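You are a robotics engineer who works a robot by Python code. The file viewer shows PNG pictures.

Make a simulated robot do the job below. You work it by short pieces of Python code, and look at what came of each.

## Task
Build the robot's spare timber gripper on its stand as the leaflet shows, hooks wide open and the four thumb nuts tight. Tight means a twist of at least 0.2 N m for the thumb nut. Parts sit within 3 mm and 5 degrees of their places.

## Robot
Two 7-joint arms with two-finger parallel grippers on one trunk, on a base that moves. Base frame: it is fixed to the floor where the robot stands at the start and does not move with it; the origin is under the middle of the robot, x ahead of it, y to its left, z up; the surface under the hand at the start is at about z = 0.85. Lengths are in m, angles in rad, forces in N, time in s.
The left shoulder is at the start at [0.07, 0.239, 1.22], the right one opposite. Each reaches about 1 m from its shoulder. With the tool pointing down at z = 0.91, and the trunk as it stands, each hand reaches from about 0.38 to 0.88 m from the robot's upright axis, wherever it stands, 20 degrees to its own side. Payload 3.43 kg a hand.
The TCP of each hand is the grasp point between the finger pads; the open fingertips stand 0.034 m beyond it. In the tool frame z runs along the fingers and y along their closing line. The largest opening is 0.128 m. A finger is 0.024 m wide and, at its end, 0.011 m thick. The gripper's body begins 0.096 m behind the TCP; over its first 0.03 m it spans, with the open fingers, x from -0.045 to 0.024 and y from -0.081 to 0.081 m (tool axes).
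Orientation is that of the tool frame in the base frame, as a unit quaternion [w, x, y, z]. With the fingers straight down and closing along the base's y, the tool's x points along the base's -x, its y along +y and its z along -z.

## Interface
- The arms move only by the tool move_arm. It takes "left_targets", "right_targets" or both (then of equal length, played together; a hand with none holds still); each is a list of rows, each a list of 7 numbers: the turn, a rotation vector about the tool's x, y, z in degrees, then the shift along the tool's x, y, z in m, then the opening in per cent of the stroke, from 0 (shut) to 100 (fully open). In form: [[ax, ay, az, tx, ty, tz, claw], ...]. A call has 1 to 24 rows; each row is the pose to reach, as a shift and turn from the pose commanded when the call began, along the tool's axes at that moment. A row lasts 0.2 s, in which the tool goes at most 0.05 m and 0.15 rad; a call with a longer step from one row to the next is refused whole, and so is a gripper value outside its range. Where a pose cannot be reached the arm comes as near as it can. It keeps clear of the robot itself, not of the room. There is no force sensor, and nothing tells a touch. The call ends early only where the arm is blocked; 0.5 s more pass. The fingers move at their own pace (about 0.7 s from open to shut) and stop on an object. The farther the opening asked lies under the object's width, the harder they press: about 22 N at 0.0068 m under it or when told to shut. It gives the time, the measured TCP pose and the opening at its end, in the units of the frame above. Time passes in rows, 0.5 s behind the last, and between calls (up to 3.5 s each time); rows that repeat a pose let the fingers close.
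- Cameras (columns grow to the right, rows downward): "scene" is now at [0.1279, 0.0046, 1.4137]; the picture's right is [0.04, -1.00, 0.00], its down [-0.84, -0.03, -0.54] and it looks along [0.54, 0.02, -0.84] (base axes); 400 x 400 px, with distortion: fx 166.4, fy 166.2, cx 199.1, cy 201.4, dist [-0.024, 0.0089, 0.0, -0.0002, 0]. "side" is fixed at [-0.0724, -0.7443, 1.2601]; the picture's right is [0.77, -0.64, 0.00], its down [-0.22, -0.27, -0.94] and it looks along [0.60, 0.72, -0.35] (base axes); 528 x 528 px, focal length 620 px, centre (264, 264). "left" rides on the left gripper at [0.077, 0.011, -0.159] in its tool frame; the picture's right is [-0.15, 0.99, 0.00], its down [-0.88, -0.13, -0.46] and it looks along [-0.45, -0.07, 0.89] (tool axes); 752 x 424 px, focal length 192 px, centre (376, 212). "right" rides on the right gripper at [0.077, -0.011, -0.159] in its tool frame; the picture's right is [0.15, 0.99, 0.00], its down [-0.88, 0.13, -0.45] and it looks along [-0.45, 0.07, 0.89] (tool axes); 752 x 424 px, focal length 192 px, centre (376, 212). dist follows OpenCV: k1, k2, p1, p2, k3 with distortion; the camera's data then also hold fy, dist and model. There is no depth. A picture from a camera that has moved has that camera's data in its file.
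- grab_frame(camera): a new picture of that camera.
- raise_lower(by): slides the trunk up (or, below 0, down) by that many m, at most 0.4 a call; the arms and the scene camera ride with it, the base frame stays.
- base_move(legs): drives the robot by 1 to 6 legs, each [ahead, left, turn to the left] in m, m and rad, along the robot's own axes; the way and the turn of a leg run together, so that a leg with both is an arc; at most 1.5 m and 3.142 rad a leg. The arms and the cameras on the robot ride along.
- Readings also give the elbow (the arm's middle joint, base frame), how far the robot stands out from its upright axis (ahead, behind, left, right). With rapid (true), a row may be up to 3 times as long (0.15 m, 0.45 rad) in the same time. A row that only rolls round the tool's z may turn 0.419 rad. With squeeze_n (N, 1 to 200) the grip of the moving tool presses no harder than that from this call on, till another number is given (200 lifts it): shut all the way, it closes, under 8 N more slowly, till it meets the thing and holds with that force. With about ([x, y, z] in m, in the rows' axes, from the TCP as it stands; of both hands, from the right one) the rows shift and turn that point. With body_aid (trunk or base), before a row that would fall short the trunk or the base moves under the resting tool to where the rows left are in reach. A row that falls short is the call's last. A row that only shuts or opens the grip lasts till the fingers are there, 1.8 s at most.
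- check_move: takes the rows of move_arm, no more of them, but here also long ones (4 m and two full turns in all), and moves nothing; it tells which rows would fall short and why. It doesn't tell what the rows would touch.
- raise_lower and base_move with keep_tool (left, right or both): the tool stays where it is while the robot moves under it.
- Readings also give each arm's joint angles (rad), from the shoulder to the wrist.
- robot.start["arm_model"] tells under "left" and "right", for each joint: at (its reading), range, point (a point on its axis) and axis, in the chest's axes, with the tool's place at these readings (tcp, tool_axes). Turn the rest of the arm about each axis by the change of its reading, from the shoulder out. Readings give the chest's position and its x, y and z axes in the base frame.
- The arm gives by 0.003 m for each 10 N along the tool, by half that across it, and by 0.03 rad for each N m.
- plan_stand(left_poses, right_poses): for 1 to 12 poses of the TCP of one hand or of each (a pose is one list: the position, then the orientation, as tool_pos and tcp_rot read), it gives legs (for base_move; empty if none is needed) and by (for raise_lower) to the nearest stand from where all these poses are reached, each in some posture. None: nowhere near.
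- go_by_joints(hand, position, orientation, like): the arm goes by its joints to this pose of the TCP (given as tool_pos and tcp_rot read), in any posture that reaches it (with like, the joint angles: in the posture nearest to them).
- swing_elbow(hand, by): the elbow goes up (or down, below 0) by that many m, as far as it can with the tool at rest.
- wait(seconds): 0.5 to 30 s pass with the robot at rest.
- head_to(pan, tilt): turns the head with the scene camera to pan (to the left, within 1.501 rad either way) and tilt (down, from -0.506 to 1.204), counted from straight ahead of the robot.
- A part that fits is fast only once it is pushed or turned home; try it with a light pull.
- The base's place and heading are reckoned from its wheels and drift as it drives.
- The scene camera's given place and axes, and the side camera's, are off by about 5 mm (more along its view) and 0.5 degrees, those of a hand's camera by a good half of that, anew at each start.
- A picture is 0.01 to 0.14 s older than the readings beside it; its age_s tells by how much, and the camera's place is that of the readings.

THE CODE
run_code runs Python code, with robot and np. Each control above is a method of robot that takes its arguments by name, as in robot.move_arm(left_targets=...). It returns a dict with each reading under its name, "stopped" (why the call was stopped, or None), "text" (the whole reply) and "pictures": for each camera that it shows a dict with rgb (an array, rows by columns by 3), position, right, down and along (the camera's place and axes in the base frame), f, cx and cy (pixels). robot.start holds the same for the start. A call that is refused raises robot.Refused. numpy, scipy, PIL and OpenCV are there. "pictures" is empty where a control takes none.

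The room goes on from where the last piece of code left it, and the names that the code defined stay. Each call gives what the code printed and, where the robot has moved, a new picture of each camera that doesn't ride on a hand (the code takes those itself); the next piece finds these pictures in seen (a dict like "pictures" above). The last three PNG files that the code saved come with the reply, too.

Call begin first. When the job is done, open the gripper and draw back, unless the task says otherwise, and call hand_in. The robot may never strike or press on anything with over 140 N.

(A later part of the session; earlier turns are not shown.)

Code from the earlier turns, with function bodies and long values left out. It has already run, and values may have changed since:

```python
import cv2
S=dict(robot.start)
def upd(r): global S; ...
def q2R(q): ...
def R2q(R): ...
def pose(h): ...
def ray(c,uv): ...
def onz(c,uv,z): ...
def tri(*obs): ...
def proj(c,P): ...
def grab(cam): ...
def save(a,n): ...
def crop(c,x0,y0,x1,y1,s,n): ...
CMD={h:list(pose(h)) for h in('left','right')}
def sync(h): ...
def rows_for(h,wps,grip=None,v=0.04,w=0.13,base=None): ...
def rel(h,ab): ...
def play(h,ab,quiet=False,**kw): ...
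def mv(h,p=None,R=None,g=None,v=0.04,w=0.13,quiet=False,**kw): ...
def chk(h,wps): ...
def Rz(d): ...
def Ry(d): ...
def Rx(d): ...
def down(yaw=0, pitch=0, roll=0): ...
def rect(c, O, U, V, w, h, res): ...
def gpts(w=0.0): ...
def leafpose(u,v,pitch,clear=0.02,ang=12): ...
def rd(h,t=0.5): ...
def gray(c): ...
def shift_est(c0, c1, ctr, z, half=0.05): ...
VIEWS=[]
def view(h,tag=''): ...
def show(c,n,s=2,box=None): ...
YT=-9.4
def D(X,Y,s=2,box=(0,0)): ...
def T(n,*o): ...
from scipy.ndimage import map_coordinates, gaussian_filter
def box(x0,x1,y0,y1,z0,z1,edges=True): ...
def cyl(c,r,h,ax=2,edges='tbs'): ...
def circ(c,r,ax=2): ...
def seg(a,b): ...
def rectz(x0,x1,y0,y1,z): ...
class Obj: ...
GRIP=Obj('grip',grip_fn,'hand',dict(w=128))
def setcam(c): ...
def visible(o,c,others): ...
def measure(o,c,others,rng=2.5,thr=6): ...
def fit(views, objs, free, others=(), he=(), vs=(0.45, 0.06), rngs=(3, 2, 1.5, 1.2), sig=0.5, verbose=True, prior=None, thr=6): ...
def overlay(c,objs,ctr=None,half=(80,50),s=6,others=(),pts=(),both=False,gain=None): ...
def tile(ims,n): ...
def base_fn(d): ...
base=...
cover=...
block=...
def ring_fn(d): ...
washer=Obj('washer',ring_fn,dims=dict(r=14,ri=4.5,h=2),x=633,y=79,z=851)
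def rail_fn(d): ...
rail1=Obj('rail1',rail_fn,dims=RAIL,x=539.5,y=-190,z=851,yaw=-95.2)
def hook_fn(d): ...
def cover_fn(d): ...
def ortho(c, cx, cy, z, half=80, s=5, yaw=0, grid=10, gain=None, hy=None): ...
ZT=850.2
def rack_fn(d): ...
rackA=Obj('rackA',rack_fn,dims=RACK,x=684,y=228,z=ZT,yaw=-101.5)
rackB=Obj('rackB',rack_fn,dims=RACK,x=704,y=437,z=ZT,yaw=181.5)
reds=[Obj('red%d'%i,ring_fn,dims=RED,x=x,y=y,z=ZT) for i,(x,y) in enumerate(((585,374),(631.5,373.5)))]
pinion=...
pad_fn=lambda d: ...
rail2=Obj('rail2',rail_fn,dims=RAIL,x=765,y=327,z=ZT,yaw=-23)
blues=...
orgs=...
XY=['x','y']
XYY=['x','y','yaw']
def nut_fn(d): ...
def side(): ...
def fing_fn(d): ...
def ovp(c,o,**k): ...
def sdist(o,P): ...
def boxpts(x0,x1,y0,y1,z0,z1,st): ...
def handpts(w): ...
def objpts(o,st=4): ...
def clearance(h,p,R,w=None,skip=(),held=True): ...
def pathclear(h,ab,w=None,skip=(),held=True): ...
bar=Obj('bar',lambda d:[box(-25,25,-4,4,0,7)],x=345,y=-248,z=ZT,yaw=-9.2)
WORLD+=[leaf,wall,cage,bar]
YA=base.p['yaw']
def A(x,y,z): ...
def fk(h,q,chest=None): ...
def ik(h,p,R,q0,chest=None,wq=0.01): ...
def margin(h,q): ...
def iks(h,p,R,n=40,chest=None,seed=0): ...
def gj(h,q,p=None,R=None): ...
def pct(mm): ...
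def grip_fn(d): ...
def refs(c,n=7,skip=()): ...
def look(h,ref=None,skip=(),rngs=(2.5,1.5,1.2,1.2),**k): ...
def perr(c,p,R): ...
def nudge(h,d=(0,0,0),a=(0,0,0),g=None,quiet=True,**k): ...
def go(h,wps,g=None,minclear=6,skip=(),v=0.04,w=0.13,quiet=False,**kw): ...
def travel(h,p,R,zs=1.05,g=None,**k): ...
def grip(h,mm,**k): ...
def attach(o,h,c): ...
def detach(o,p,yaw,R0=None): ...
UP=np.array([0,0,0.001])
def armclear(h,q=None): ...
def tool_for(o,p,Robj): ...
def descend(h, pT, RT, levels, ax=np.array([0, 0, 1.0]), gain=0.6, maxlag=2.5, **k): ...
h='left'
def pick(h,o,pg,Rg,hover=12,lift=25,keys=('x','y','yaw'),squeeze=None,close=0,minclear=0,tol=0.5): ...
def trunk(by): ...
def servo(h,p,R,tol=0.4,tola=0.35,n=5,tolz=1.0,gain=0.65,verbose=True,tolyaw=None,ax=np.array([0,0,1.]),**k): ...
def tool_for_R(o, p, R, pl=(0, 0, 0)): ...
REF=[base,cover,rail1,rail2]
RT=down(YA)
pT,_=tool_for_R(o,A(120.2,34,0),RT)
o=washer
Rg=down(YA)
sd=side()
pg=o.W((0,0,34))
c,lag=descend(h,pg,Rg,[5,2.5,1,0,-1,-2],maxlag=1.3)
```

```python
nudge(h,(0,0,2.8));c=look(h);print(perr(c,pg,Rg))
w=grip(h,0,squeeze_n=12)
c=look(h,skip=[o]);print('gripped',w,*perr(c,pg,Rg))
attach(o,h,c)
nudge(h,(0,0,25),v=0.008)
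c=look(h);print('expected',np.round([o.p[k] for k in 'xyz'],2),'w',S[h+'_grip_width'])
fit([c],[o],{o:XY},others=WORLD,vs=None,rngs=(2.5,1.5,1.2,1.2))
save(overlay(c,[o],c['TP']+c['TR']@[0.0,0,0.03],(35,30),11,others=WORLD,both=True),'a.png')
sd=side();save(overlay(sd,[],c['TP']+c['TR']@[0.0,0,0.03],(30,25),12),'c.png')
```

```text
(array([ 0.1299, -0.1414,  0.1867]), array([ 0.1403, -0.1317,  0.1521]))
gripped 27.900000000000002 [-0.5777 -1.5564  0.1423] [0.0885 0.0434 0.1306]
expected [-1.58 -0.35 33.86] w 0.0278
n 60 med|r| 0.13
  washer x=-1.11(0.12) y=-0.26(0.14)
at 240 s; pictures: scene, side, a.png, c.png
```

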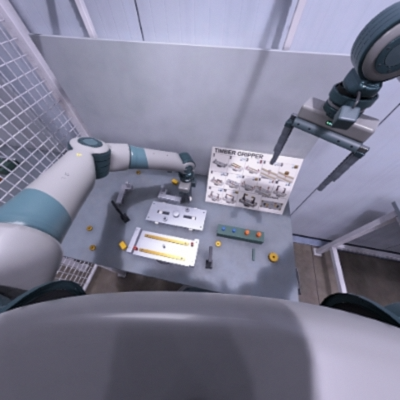

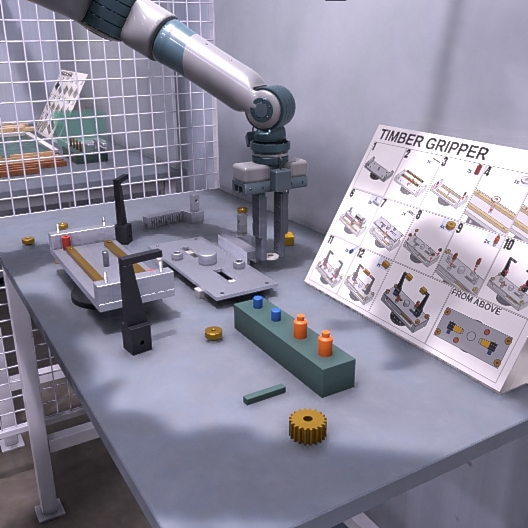

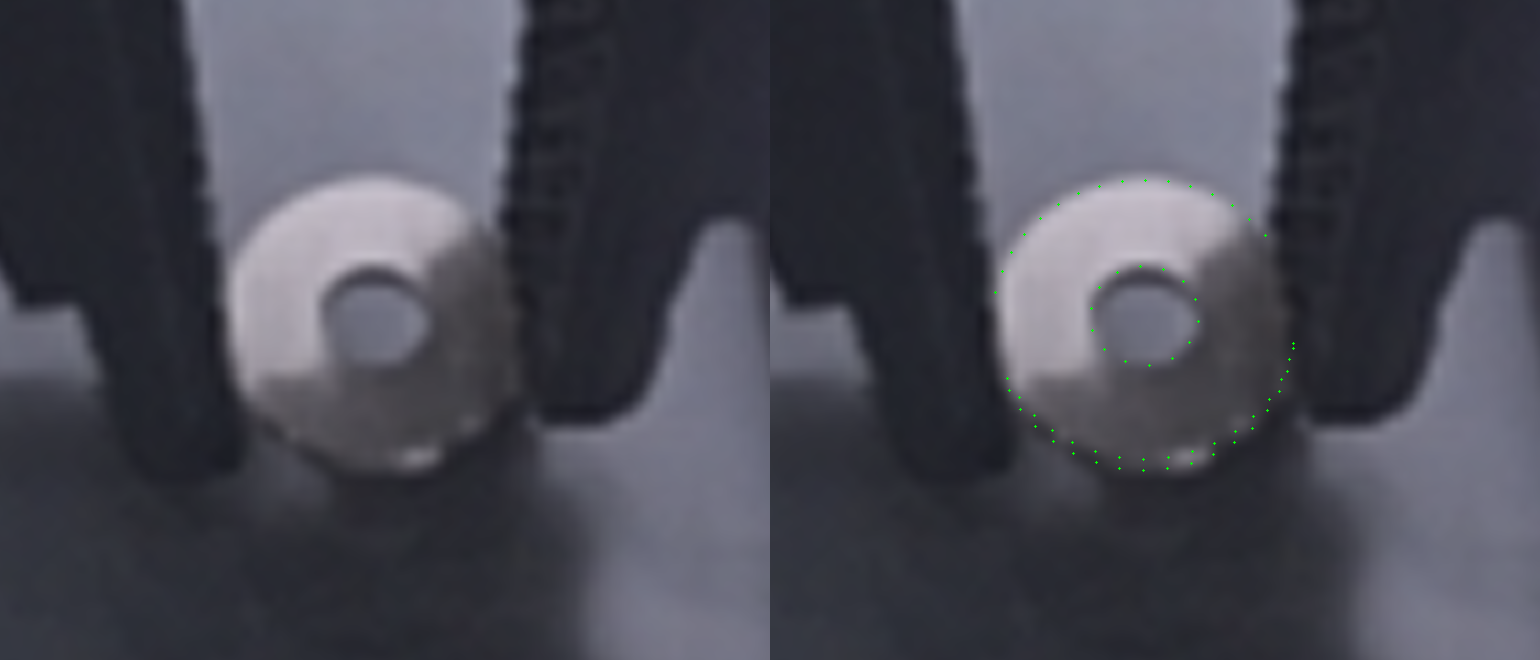

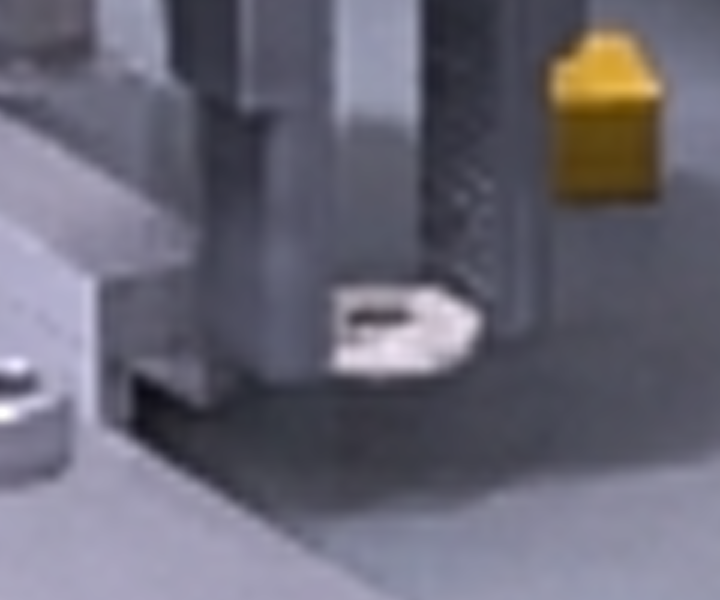

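```python
RT=down(YA+90);pT,_=tool_for_R(o,A(0,0,0),RT)
go(h,[(np.r_[CMD[h][0][:2],0.99],None),((0.48,0.15,1.0),RT),(pT+55*UP,RT),(pT+33*UP,RT)],minclear=4,v=0.03,w=0.1);print(armclear(h),S['left_joint angles'])
c=servo(h,pT+30*UP,RT,ref=REF,n=3,tolz=1.3)
fit([c],[o],{o:XY},others=WORLD,vs=None,rngs=(1.5,1.2,1.2))
save(overlay(c,[o,base],c['TP']+c['TR']@[0.0,0,0.03],(35,30),11,others=WORLD,both=True,pts=[A(0,0,25)]),'a.png')
sd=side();save(overlay(sd,[],A(0,0,25),(30,25),12),'c.png')
```

```text
clear [(12.0, 'base'), (27.8, 'rail1'), (28.1, 'rail2')]
left at [0.3469 0.1726 0.9696] err mm [-1.   4.3  0.7] deg [ 0.01  0.11 -0.22] w 0.0275
[(172, 'base'), (174, 'cage'), (206, 'hookR')] [1.189, 0.703, -1.974, 2.349, 0.89, -1.353, 1.621]
  servo [ 1.55 -3.53 -3.97] [-0.03 -0.07  0.19]
  servo [ 0.13  0.62 -1.52] [-0.17 -0.08  0.13]
  servo [ 0.01  0.58 -0.51] [-0.16 -0.07  0.14]
  servo [-0.1   0.57  0.39] [-0.08 -0.07  0.18]
n 62 med|r| 0.37
  washer x=-1.24(0.13) y=-0.23(0.16)
at 249 s; pictures: scene, side, a.png, c.png
```

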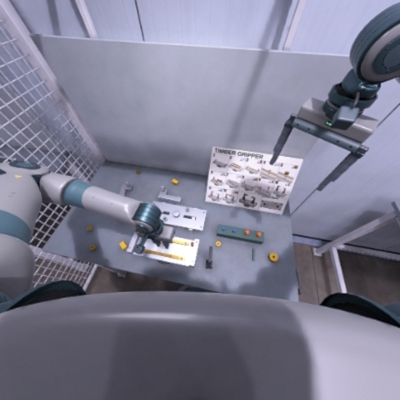

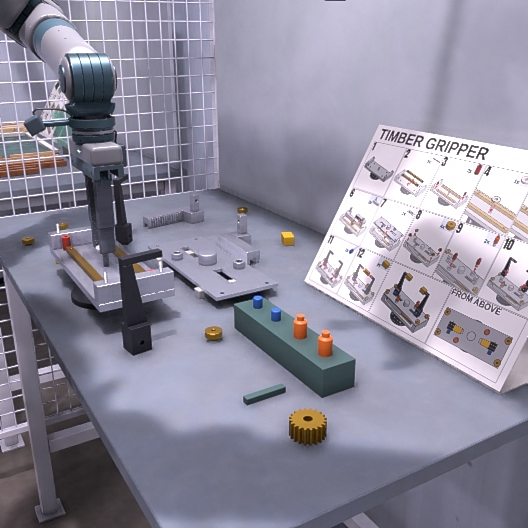

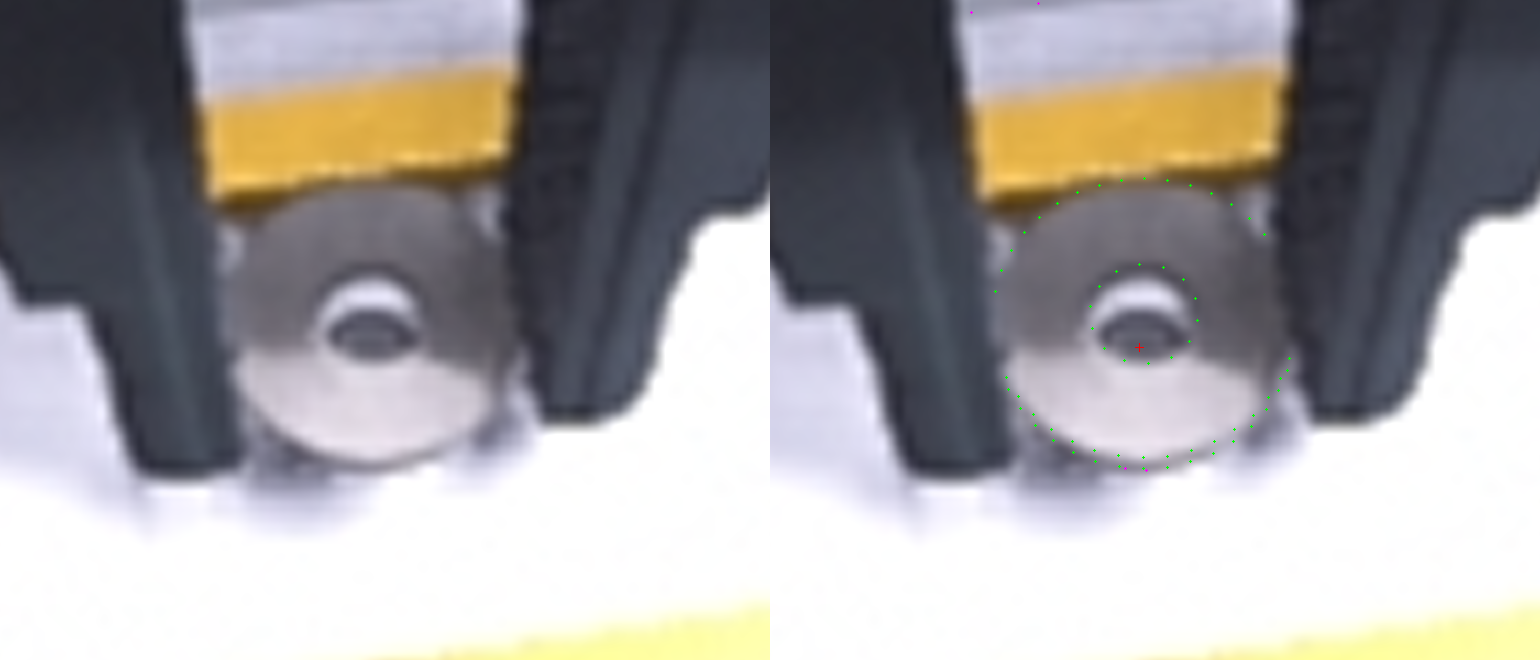

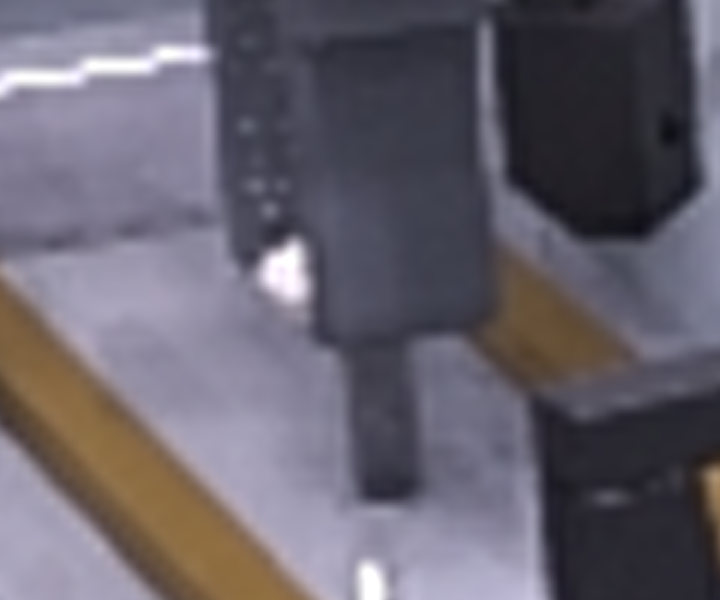

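```python
pT,_=tool_for_R(o,A(0,0,0),RT)
c=servo(h,pT+28*UP,RT,ref=REF,n=4,tol=0.4,tolz=1.3,gain=0.5)
c,lag=descend(h,pT,RT,[26,24,22,19],ref=REF,gain=0.5,maxlag=3)
save(overlay(c,[o,base],c['TP']+c['TR']@[0.0,0,0.03],(35,30),11,others=WORLD,both=True,pts=[A(0,0,25)]),'a.png')
```

```text
servo [-0.23  0.55 -1.6 ] [-0.08 -0.07  0.18]
  servo [-0.19  0.57 -1.58] [-0.07 -0.08  0.17]
  servo [-0.59  0.69  0.51] [-0.13 -0.14  0.17]
  servo [-0.58  0.44  0.73] [-0.14 -0.14  0.17]
  servo [-0.52  0.41  0.75] [-0.14 -0.15  0.16]
  aim 26.0 at 25.79 lag -0.21 lat [ 0.54 -0.23  0.  ] ang [-0.08 -0.08  0.16] w 0.0275
  aim 24.0 at 24.39 lag 0.39 lat [-0.08 -0.47  0.  ] ang [ 0.03 -0.15  0.14] w 0.0275
  aim 22.0 at 21.44 lag -0.56 lat [-0.14 -0.18  0.  ] ang [-0.15 -0.12  0.15] w 0.0275
  aim 19.0 at 18.88 lag -0.12 lat [0.32 0.31 0.  ] ang [-0.11  0.03  0.2 ] w 0.0275
at 253 s; pictures: scene, side, a.png
```

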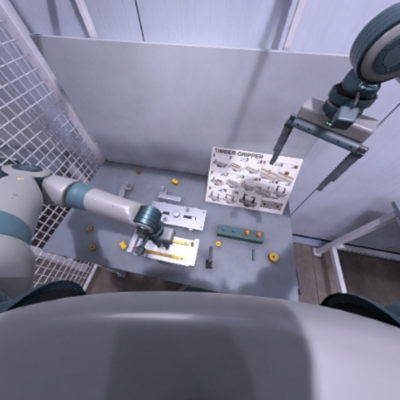

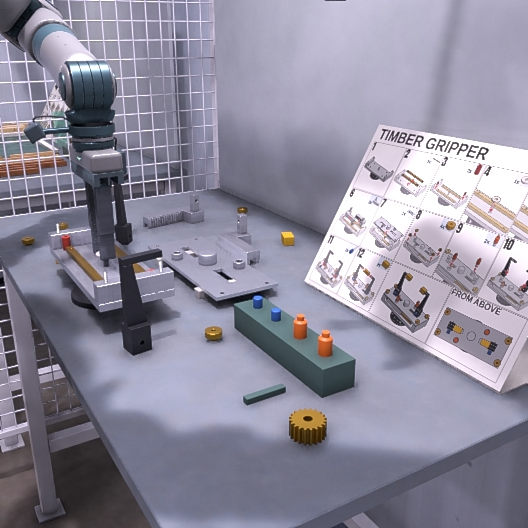

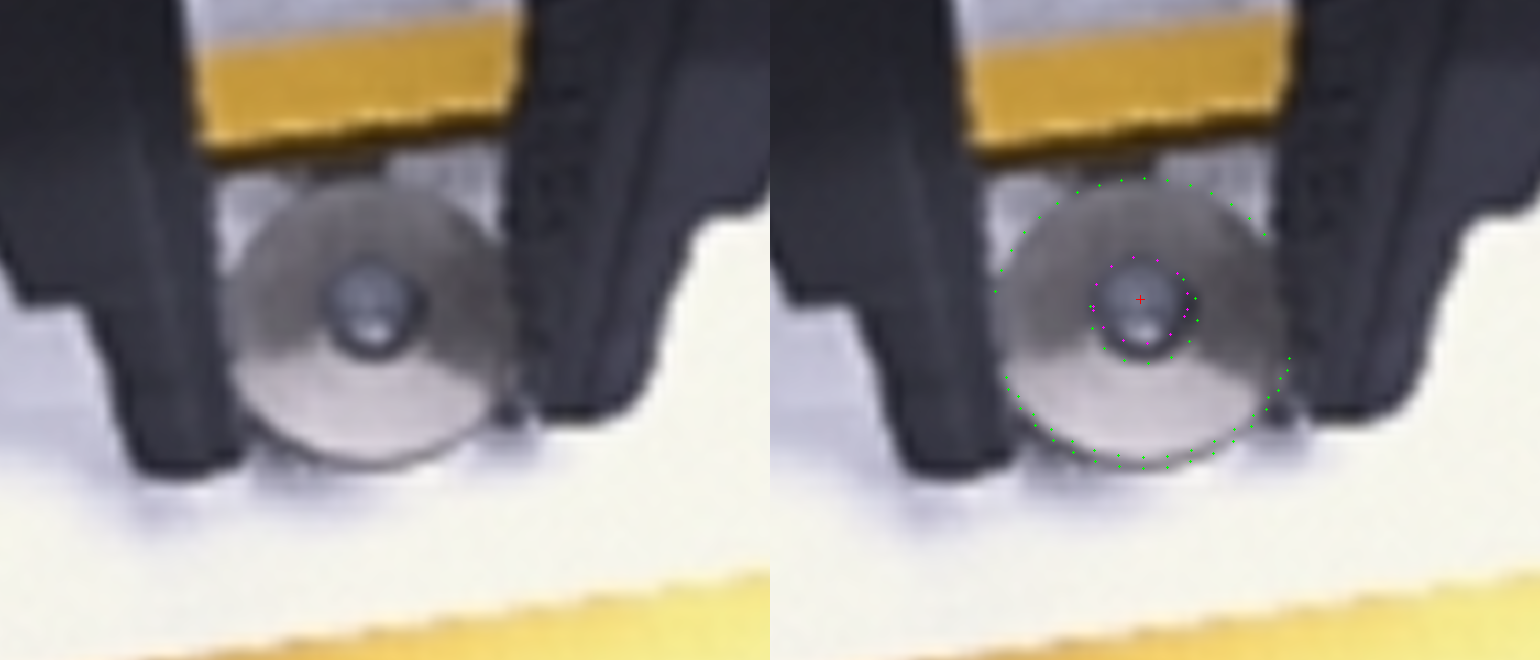

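```python
c,lag=descend(h,pT,RT,[15,11,7,3.5,1.5,0.5],ref=REF,gain=0.5,maxlag=3)
grip(h,40,squeeze_n=200);detach(o,A(0,0,0),0)
nudge(h,(0,0,30),v=0.012);c=look(h,ref=REF);nudge(h,(0,0,35));sd=side()
fit([c,sd],[o],{o:['x','y','z']},others=WORLD,vs=None,rngs=(1.5,1.2));print(base.L(o.local()[0]))
save(overlay(sd,[o],A(0,0,10),(40,30),10,both=True),'c.png')
# close look at rack A: camera over the teeth
Rv=down(rackA.p['yaw']);pv=rackA.W((125,-12,24.5+34+12))
go(h,[((0.48,0.13,1.0),down(-50)),(pv+60*UP,Rv),(pv,Rv)],g=pct(50));print(armclear(h))
ca=look(h)
fit([ca],[rackA],{rackA:XYY},others=WORLD,vs=None,rngs=(1.5,1.2))
def ortho_o(c,o,x0,x1,y0,y1,z,s=10,gain=None,ticks=True):
    t,R=o.T(c);im=rect(c,o.W((x0,y1,z),c),R[:,0],-R[:,1],(x1-x0)/1000+1e-9,(y1-y0)/1000+1e-9,0.001/s).copy()
    if gain: im=(255*(im/255.)**gain).astype(np.uint8)
    if ticks:
        for x in range(int(np.ceil(x0/10))*10,int(x1)+1,10):
            cv2.putText(im,str(x),(int((x-x0)*s)+2,12),0,0.4,(255,0,0),1)
            for y in range(int(np.ceil(y0/10))*10,int(y1)+1,10): cv2.circle(im,(int((x-x0)*s),int((y1-y)*s)),1,(255,0,0),-1)
        for y in range(int(np.ceil(y0/10))*10,int(y1)+1,10): cv2.putText(im,str(y),(2,int((y1-y)*s)-2),0,0.4,(255,0,0),1)
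    return im
save(ortho_o(ca,rackA,-25,120,-55,20,24.5,11),'a.png')
```

```text
aim 15.0 at 15.00 lag -0.00 lat [ 0.21 -0.22  0.  ] ang [-0.06 -0.01  0.16] w 0.0275
  aim 11.0 at 10.72 lag -0.28 lat [0.36 0.14 0.  ] ang [-0.1  -0.13  0.13] w 0.0275
  aim 7.0 at 6.94 lag -0.06 lat [0.15 0.53 0.  ] ang [-0.15 -0.06  0.1 ] w 0.0275
  aim 3.5 at 4.22 lag 0.72 lat [ 0.23 -0.13  0.  ] ang [-0.07 -0.09  0.17] w 0.0275
  aim 1.5 at 2.38 lag 0.88 lat [0.26 0.26 0.  ] ang [-0.16 -0.09  0.13] w 0.0275
  aim 0.5 at 1.98 lag 1.48 lat [0.23 0.25 0.  ] ang [-0.14 -0.07  0.16] w 0.0275
n 143 med|r| 0.23
  washer x=348.88(0.12) y=168.24(0.12) z=901.78(0.15)
[-0.3556 -0.1442 -0.3135]
clear [(12.1, 'rackA'), (28.3, 'cover'), (36.5, 'table')]
left at [0.6462 0.1101 0.9208] err mm [-0.5  1.5  0.1] deg [ 0.19  0.31 -0.  ] w 0.0504
[(125, 'leaf'), (138, 'wall'), (180, 'cover')]
n 185 med|r| 0.31
  rackA x=682.34(0.06) y=229.25(0.07) yaw=-100.93(0.10)
at 262 s; pictures: scene, side, c.png, a.png
```

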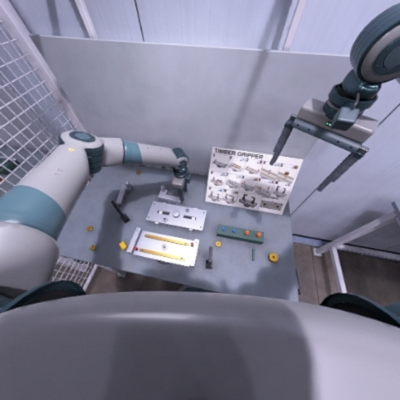

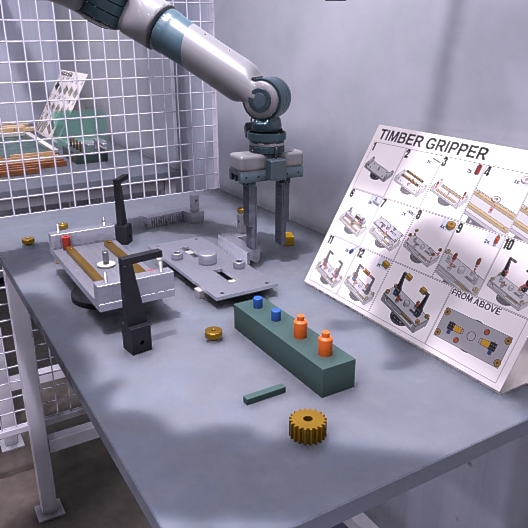

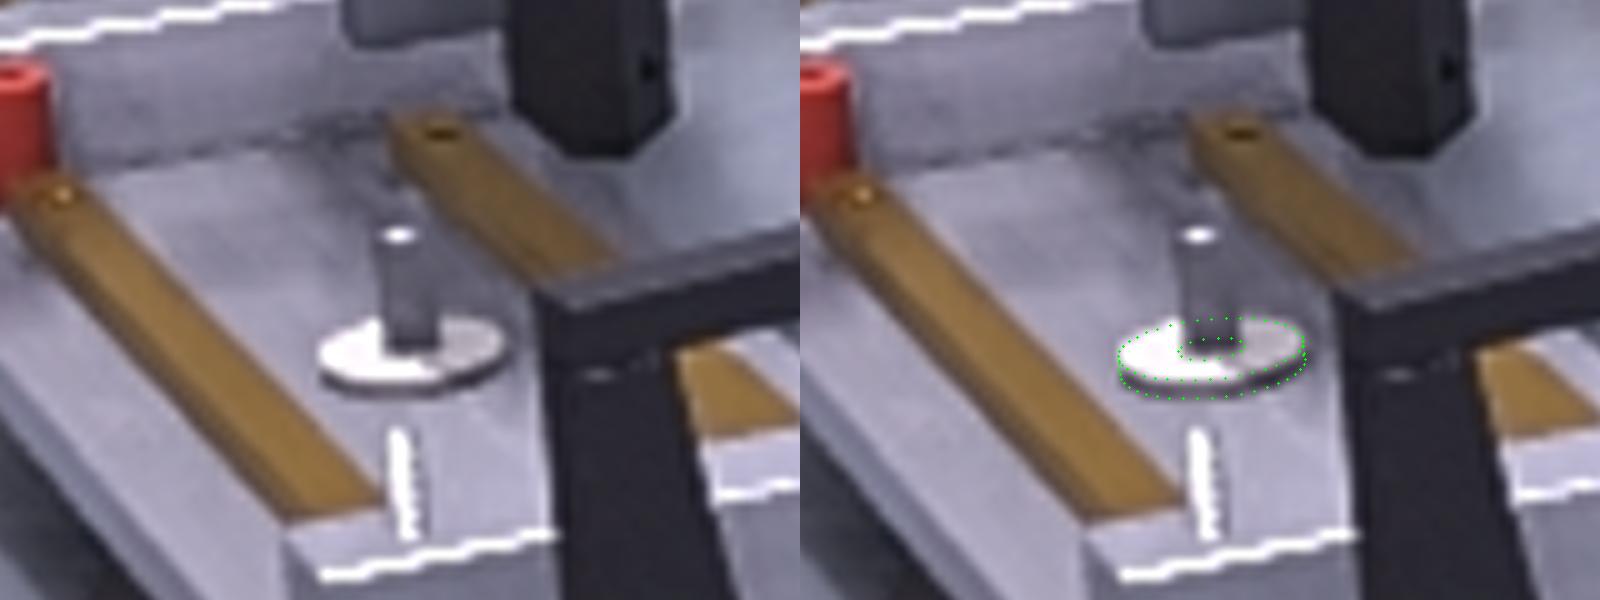

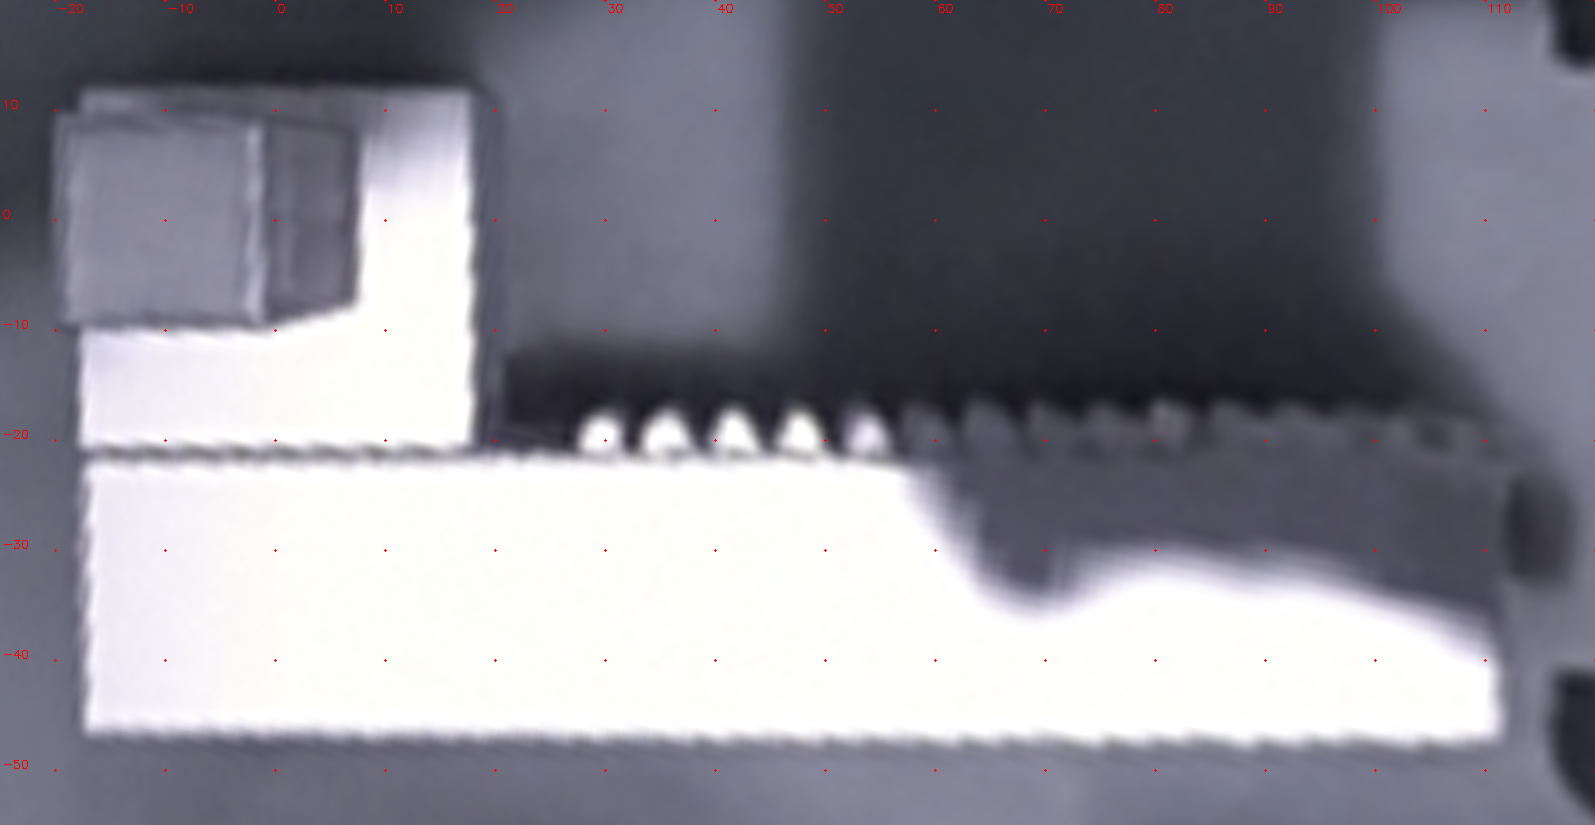

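```python
def samp(c,P):
    uv=proj(c,P).astype(np.float32).reshape(-1,1,2);return cv2.remap(c['rgb'].astype(np.float32),uv[...,0],uv[...,1],cv2.INTER_CUBIC).reshape(P.shape[:-1]+(3,))
def teeth(c,o,x0=27,x1=110,y=-19.5,z=24.3,ps=np.arange(5.8,6.4,0.005)):
    xs=np.arange(x0,x1,0.2);g=0
    for dy in(-0.6,0,0.6): g=g+samp(c,o.W(np.stack([xs,xs*0+y+dy,xs*0+z],1),c)).mean(1)
    g=np.log(g+5);g=g-gaussian_filter(g,20)
    F=np.array([(g*np.exp(2j*np.pi*xs/p)).mean() for p in ps]);i=np.abs(F).argmax();p=ps[i];x=np.angle(F[i])/(2*np.pi)*p
    xm=(x0+x1)/2;k=np.round((xm-x)/p)
    return round(p,3),round(x+k*p,2),round(abs(F[i]),3)
for c in VIEWS:
    if c['h']!='left': continue
    for o_ in(rackA,rackB):
        P=o_.W([(30,-19.5,24.5),(70,-19.5,24.5),(108,-19.5,24.5)]);uv=proj(c,P);GRIP.d['w']=c['w']*1000
        if (uv>3).all() and (uv<[748,420]).all() and not GRIP.hides(P,c,1).any() and -20<o_.L(c['position'])[1]<90 and o_.L(c['position'])[2]<420:
            print(c['i'],o_.name,teeth(c,o_),np.round(o_.L(c['position'])))
ims=[]
for i in(17,16,10):
    ims.append(ortho(VIEWS[i],334,-330,869,28,9,grid=0))
save(np.hstack(ims),'a.png')
```

```text
19 rackB (np.float64(6.075), np.float64(66.58), np.float64(0.162)) [123.  28. 371.]
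58 rackA (np.float64(6.06), np.float64(70.98), np.float64(0.231)) [-139.  -10.  267.]
59 rackA (np.float64(6.05), np.float64(70.46), np.float64(0.294)) [-139.  -11.  208.]
60 rackA (np.float64(6.045), np.float64(70.44), np.float64(0.297)) [-140.  -11.  208.]
61 rackA (np.float64(6.025), np.float64(70.2), np.float64(0.287)) [-140.  -10.  194.]
62 rackA (np.float64(6.03), np.float64(70.31), np.float64(0.293)) [-139.  -11.  196.]
63 rackA (np.float64(6.04), np.float64(70.39), np.float64(0.304)) [-138.  -11.  196.]
64 rackA (np.float64(6.045), np.float64(70.7), np.float64(0.28)) [-138.  -10.  221.]
82 rackB (np.float64(6.075), np.float64(66.69), np.float64(0.211)) [159. -11. 265.]
83 rackB (np.float64(6.07), np.float64(66.77), np.float64(0.22)) [161.  -9. 222.]
84 rackB (np.float64(6.07), np.float64(66.67), np.float64(0.219)) [160.  -9. 222.]
85 rackB (np.float64(6.07), np.float64(66.81), np.float64(0.215)) [159.  -9. 205.]
86 rackB (np.float64(6.06), np.float64(66.88), np.float64(0.228)) [158.  -9. 205.]
87 rackB (np.float64(6.065), np.float64(66.73), np.float64(0.207)) [158.  -9. 230.]
112 rackB (np.float64(6.055), np.float64(66.68), np.float64(0.239)) [121. -15. 251.]
113 rackB (np.float64(6.045), np.float64(66.57), np.float64(0.248)) [120. -15. 224.]
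114 rackB (np.float64(6.065), np.float64(66.77), np.float64(0.242)) [123. -15. 223.]
115 rackB (np.float64(6.055), np.float64(66.56), np.float64(0.236)) [122. -14. 223.]
116 rackB (np.float64(6.05), np.float64(66.66), np.float64(0.248)) [122. -14. 205.]
117 rackB (np.float64(6.05), np.float64(66.71), np.float64(0.235)) [121. -14. 205.]
118 rackB (np.float64(6.055), np.float64(66.75), np.float64(0.226)) [121. -14. 228.]
141 rackA (np.float64(6.04), np.float64(66.34), np.float64(0.297)) [ 76.  -8. 228.]
142 rackA (np.float64(6.035), np.float64(66.29), np.float64(0.298)) [ 74.  -9. 207.]
143 rackA (np.float64(6.04), np.float64(66.36), np.float64(0.315)) [ 76. -11. 205.]
144 rackA (np.float64(6.04), np.float64(66.38), np.float64(0.315)) [ 75. -11. 204.]
145 rackA (np.float64(6.035), np.float64(66.37), np.float64(0.305)) [ 75. -11. 204.]
146 rackA (np.float64(6.035), np.float64(66.39), np.float64(0.315)) [ 75. -11. 204.]
147 rackA (np.float64(6.04), np.float64(66.32), np.float64(0.299)) [ 75. -10. 199.]
148 rackA (np.float64(6.035), np.float64(66.31), np.float64(0.296)) [ 76. -11. 197.]
149 rackA (np.float64(6.04), np.float64(66.38), np.float64(0.315)) [ 76. -11. 195.]
150 rackA (np.float64(6.04), np.float64(66.3), np.float64(0.301)) [ 75. -11. 194.]
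151 rackA (np.float64(6.035), np.float64(66.3), np.float64(0.296)) [ 75. -11. 194.]
152 rackA (np.float64(6.04), np.float64(66.3), np.float64(0.302)) [ 75. -11. 194.]
153 rackA (np.float64(6.035), np.float64(66.27), np.float64(0.294)) [ 75. -11. 194.]
154 rackA (np.float64(6.04), np.float64(66.31), np.float64(0.311)) [ 74. -11. 194.]
155 rackA (np.float64(6.03), np.float64(66.28), np.float64(0.299)) [ 74. -11. 219.]
178 rackA (np.float64(6.01), np.float64(65.71), np.float64(0.135)) [ 44.   1. 232.]
at 262 s; pictures: a.png
```

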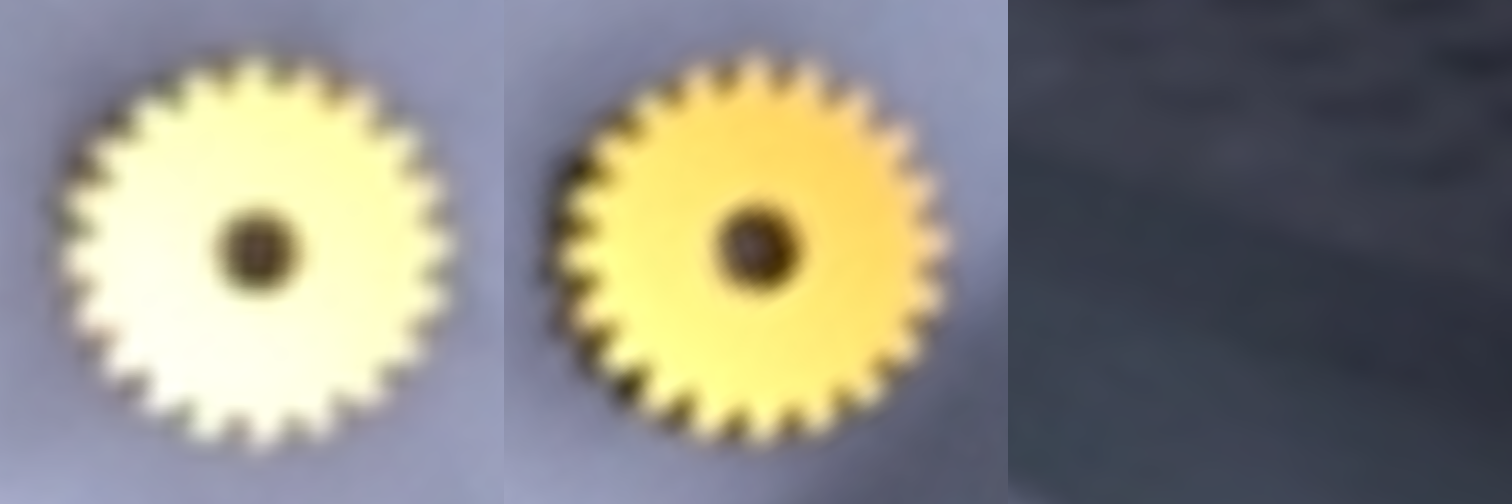

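```python
go('left',[(CMD['left'][0]+np.array([0,0,0.1]),None),((0.58,0.42,1.2),down(YT))]);print(armclear('left'))
def pin_fn(d):
    P=[cyl((0,0,0),d.r,d.h,2,''),circ((0,0,d.h),d.ri)]
    for k in range(20):
        for s in(-1,1):
            a0=np.radians(18*k+s*d.a0);a1=np.radians(18*k+s*d.a1)
            P.append(seg((d.r0*np.cos(a0),d.r0*np.sin(a0),d.h),(d.r*np.cos(a1),d.r*np.sin(a1),d.h)))
    return P
pinion.fn=pin_fn;pinion.ns={};pinion.d.update(r=21.1,r0=17.5,a0=5.5,a1=2,ri=4.8,h=18.8);pinion.p['yaw']=1
def phase(c,o,r=19.6):
    a=np.radians(np.arange(0,360,1.));g=0
    for rr in(r-0.7,r,r+0.7):
        v=samp(c,o.W(np.stack([rr*np.cos(a),rr*np.sin(a),a*0+o.d['h']],1),c));g=g+v[:,0]+v[:,1]-1.2*v[:,2]
    P=o.W(np.stack([r*np.cos(a),r*np.sin(a),a*0+o.d['h']],1),c)
    ok=np.ones(360,bool)
    if c.get('h'): GRIP.d['w']=c['w']*1000;ok=~GRIP.hides(P,c,1.5)
    g=(g-gaussian_filter(g,12,mode='wrap'))*ok
    F=g*np.exp(20j*a);return np.degrees(np.angle(F.sum()))/20,[round(np.degrees(np.angle(F[i:i+90].sum()))/20,1) for i in range(0,360,90)]
h='right';o=pinion
Rg=down(-8)
go(h,[((0.40,-0.31,1.05),Rg),((0.40,-0.325,0.92),Rg)],g=pct(58));print(armclear(h),S['right_joint angles'])
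c=look(h,ref=[block,orgs[0],orgs[1],blues[1],bar]);fit([c],[o],{o:XYY+['ri']},others=WORLD,vs=None,rngs=(1.5,1.2,1.2));print(phase(c,o))
save(overlay(c,[o],o.W((0,0,19)),(35,35),10,both=True),'a.png')
```

```text
clear [(23.1, 'rackA'), (35.4, 'cover'), (47.5, 'table')]
left at [0.5802 0.4244 1.2014] err mm [0.2 4.4 1.4] deg [-0.24 -0.1   0.11] w 0.0504
[(79, 'cage'), (255, 'wall'), (346, 'hookL')]
Traceback (most recent call last):
  File "code47", line 22, in <module>
    go(h,[((0.40,-0.31,1.05),Rg),((0.40,-0.325,0.92),Rg)],g=pct(58));print(armclear(h),S['right_joint angles'])
    ~~^^^^^^^^^^^^^^^^^^^^^^^^^^^^^^^^^^^^^^^^^^^^^^^^^^^^^^^^^^^^^^
RuntimeError: too close [(-2.7, 'block'), (12.6, 'org1'), (35.8, 'table')]
at 266 s; pictures: scene, side
```

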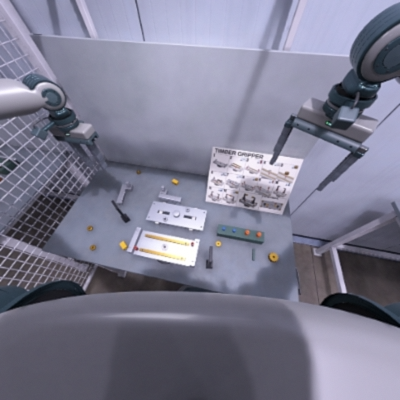

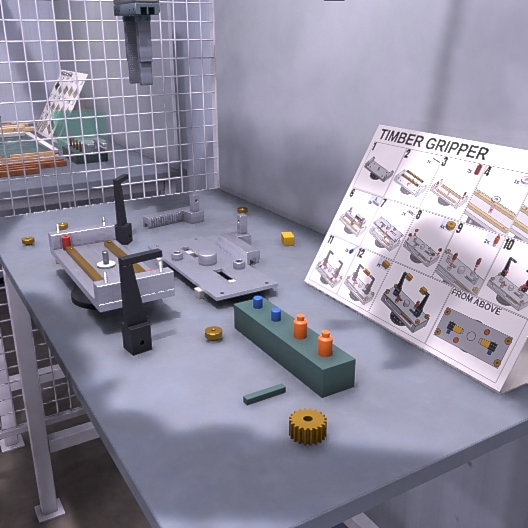

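```python
go(h,[((0.40,-0.32,1.05),Rg),((0.385,-0.342,0.935),Rg)],g=pct(58));print(armclear(h),S['right_joint angles'])
RB=[block,orgs[0],orgs[1],blues[1],bar]
c=look(h,ref=RB);fit([c],[o],{o:XYY+['ri']},others=WORLD,vs=None,rngs=(1.5,1.2,1.2));print(phase(c,o))
save(overlay(c,[o],o.W((0,0,19)),(35,35),10,both=True),'a.png')
```

```text
clear [(17.7, 'block'), (34.0, 'org1'), (41.1, 'pinion')]
right at [ 0.3818 -0.341   0.9349] err mm [-3.2  1.  -0.1] deg [-0.24 -0.1  -0.02] w 0.0587
[(181, 'block'), (248, 'leaf'), (276, 'hookR')] [1.182, 1.108, -1.976, 2.178, -2.211, 1.094, -1.733]
n 88 med|r| 0.26
  pinion x=333.63(0.11) y=-330.51(0.12) yaw=1.19(0.28) ri=4.70(0.16)
(np.float64(0.5725526940493644), [np.float64(-0.1), np.float64(0.7), np.float64(1.0), np.float64(0.9)])
at 269 s; pictures: scene, side, a.png
```

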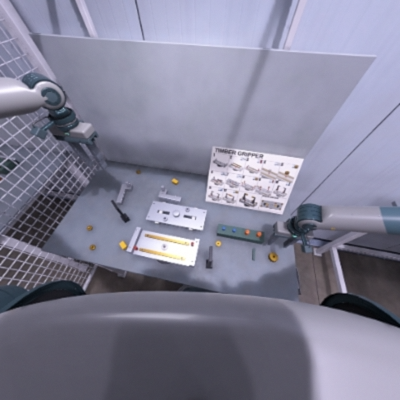

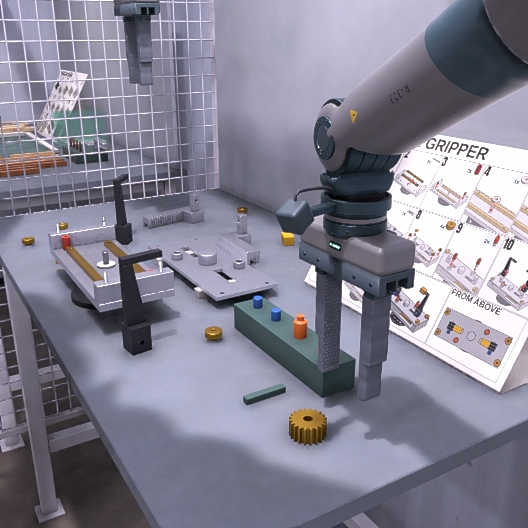

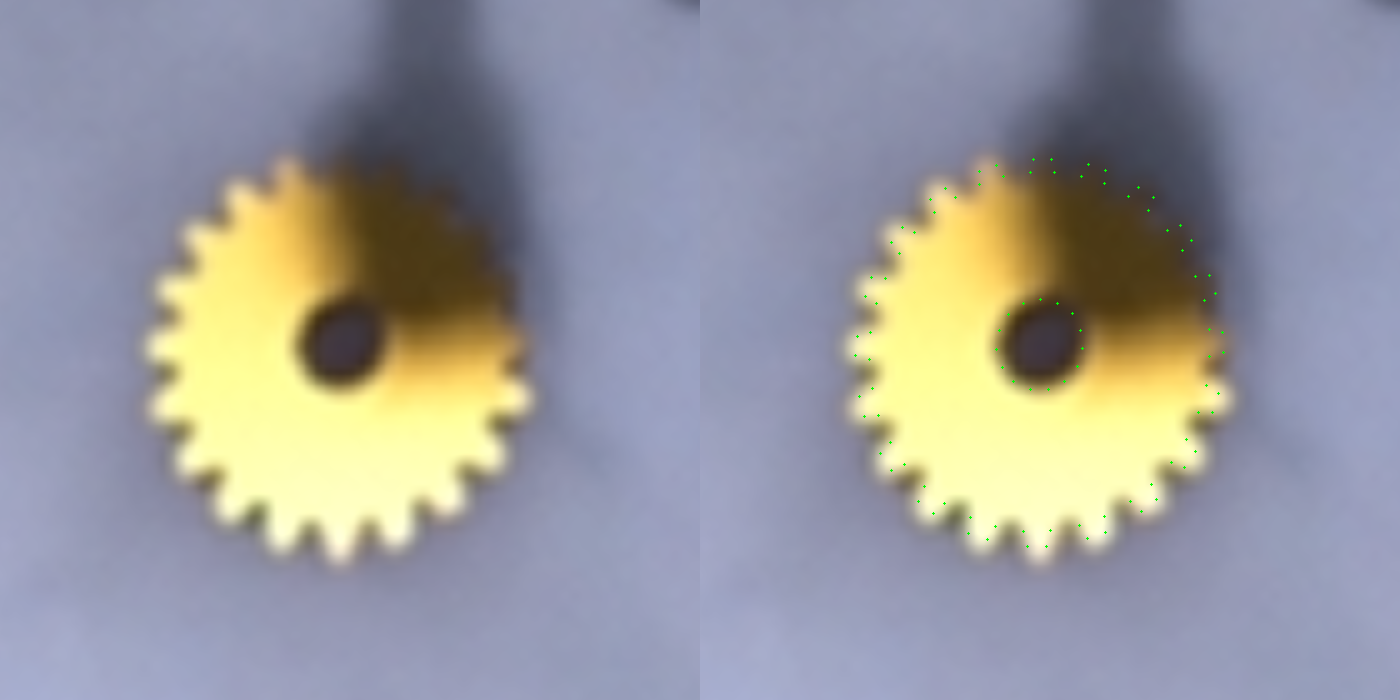

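```python
o.p['yaw']=1.7
Rg=down(-7.3);pg=o.W((0,0,34+3))
go(h,[(np.r_[pg[:2],0.93],Rg)])
_refs=refs
def refs(c,n=7,skip=()): return RB
c=pick(h,o,pg,Rg,hover=22,keys=XYY)
refs=_refs
print(phase(c,o))
save(overlay(c,[o],c['TP']+c['TR']@[0.0,0,0.025],(35,35),10,both=True),'a.png')
```

```text
clear [(16.5, 'block'), (28.2, 'pinion'), (40.0, 'org1')]
right at [ 0.3294 -0.3316  0.9291] err mm [-4.2 -1.1 -0.9] deg [-0.12 -0.11 -0.15] w 0.0587
clear [(10.3, 'pinion'), (25.0, 'table'), (45.6, 'bar')]
right at [ 0.3313 -0.3299  0.9102] err mm [-2.3  0.6  1. ] deg [-0.11  0.01 -0.04] w 0.0587
  servo [ 3.02  0.25 -0.28] [0.12 0.03 0.11]
  servo [0.04 0.01 0.05] [0.13 0.   0.2 ]
at grasp [ 1.0468  0.3153 -0.7612] [0.2105 0.1361 0.1799]
at grasp [ 0.0258 -0.0088 -0.0089] [0.1628 0.0929 0.1814]
gripped 37.900000000000006 [-0.0788  0.0534  0.0794] [0.1445 0.0245 0.1959]
expected [ 0.11  0.13 36.92] w 0.0379
n 83 med|r| 0.29
  pinion x=-0.12(0.13) y=0.12(0.12) yaw=0.15(0.32)
(np.float64(-0.06137993392619133), [np.float64(-0.2), np.float64(-0.1), np.float64(-0.1), np.float64(0.3)])
at 276 s; pictures: scene, side, a.png
```

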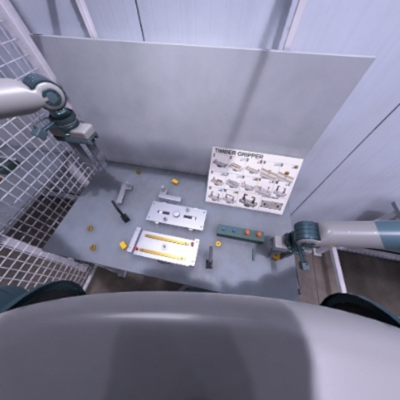

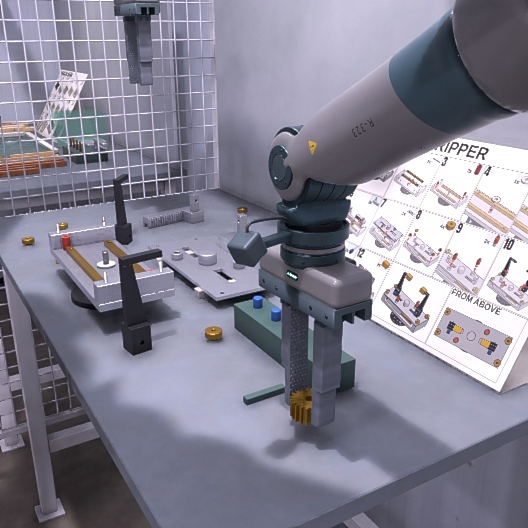

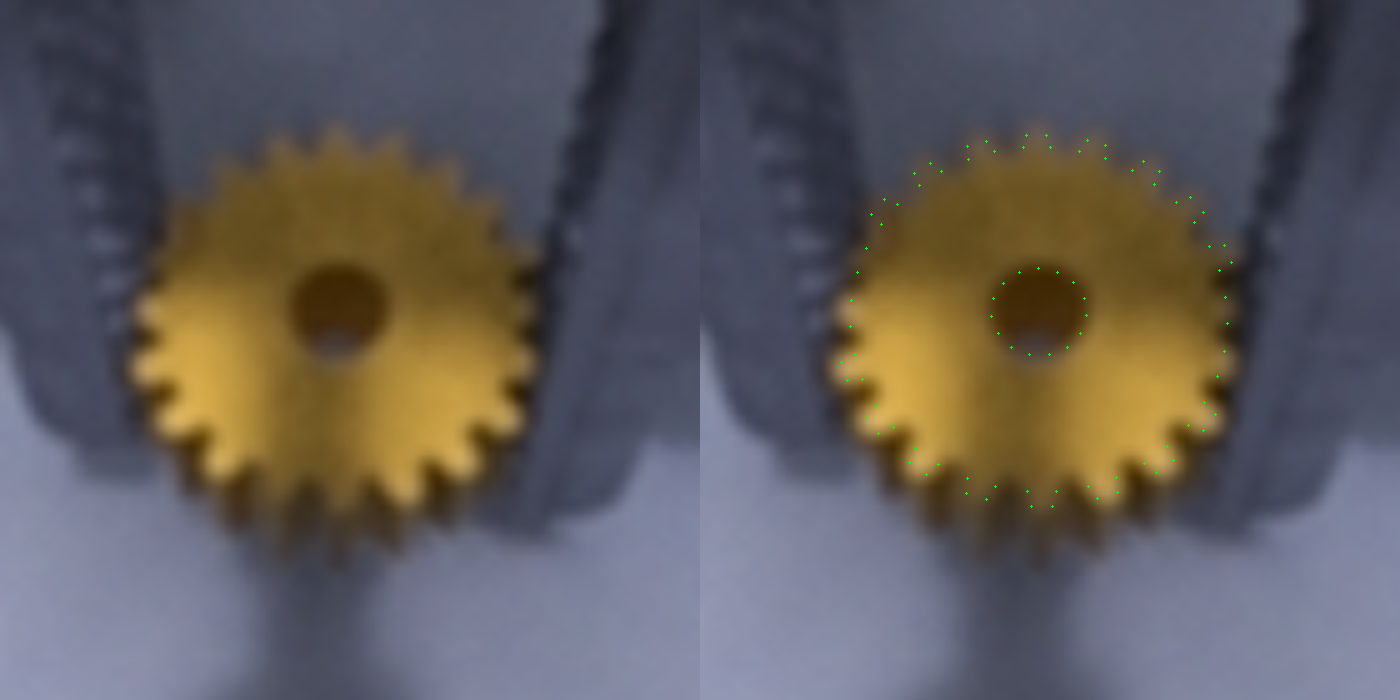

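```python
pT,RT=tool_for(o,A(0,0,3),Rz(YA-3.8+108))
print(np.degrees(np.arctan2(-RT[1,0],-RT[0,0])))
go(h,[(np.r_[CMD[h][0][:2],1.04],None),((0.44,-0.1,1.06),RT),((0.40,0.12,1.04),RT),(pT+55*UP,RT),(pT+31*UP,RT)],minclear=4);print(armclear(h),S['right_joint angles'])
REF=[base,cover,rail1,rail2]
c=servo(h,pT+27*UP,RT,ref=REF,n=5,tolz=1.3,tol=0.4)
c,lag=descend(h,pT,RT,[24,22,20,17],ref=REF,gain=0.5,maxlag=3)
save(overlay(c,[o,base],c['TP']+c['TR']@[0.0,0,0.025],(35,35),10,both=True,others=WORLD),'a.png')
```

```text
-4.3377730382451345
clear [(18.6, 'base'), (26.5, 'rail1'), (26.7, 'rail2')]
right at [0.3459 0.1674 0.9731] err mm [-2.9 -0.4  0.1] deg [0.15 0.15 0.21] w 0.0379
[(175, 'base'), (197, 'hookR'), (257, 'leaf')] [1.169, -0.141, -1.852, 1.778, -2.012, 1.45, -1.066]
  servo [ 2.98 -0.91 -4.8 ] [-0.15 -0.02 -0.12]
  servo [ 0.44 -0.4  -1.64] [-0.15 -0.02 -0.17]
  servo [0.17 0.44 0.07] [-0.11 -0.04 -0.14]
  servo [0.2  0.51 0.21] [-0.1  -0.04 -0.15]
  servo [0.25 0.5  0.2 ] [-0.1  -0.04 -0.15]
  servo [-0.95  0.58 -0.28] [-0.15 -0.03 -0.19]
  aim 24.0 at 24.12 lag 0.12 lat [-1.03  0.87  0.  ] ang [-0.14 -0.   -0.2 ] w 0.0379
  aim 22.0 at 22.29 lag 0.29 lat [ 0.28 -0.41  0.  ] ang [-0.13 -0.08 -0.16] w 0.0379
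  aim 20.0 at 19.70 lag -0.30 lat [0.19 0.06 0.  ] ang [-0.16  0.03 -0.14] w 0.0379
  aim 17.0 at 17.14 lag 0.14 lat [ 0.26 -0.38  0.  ] ang [ 0.   -0.06 -0.21] w 0.0379
at 286 s; pictures: scene, side, a.png
```

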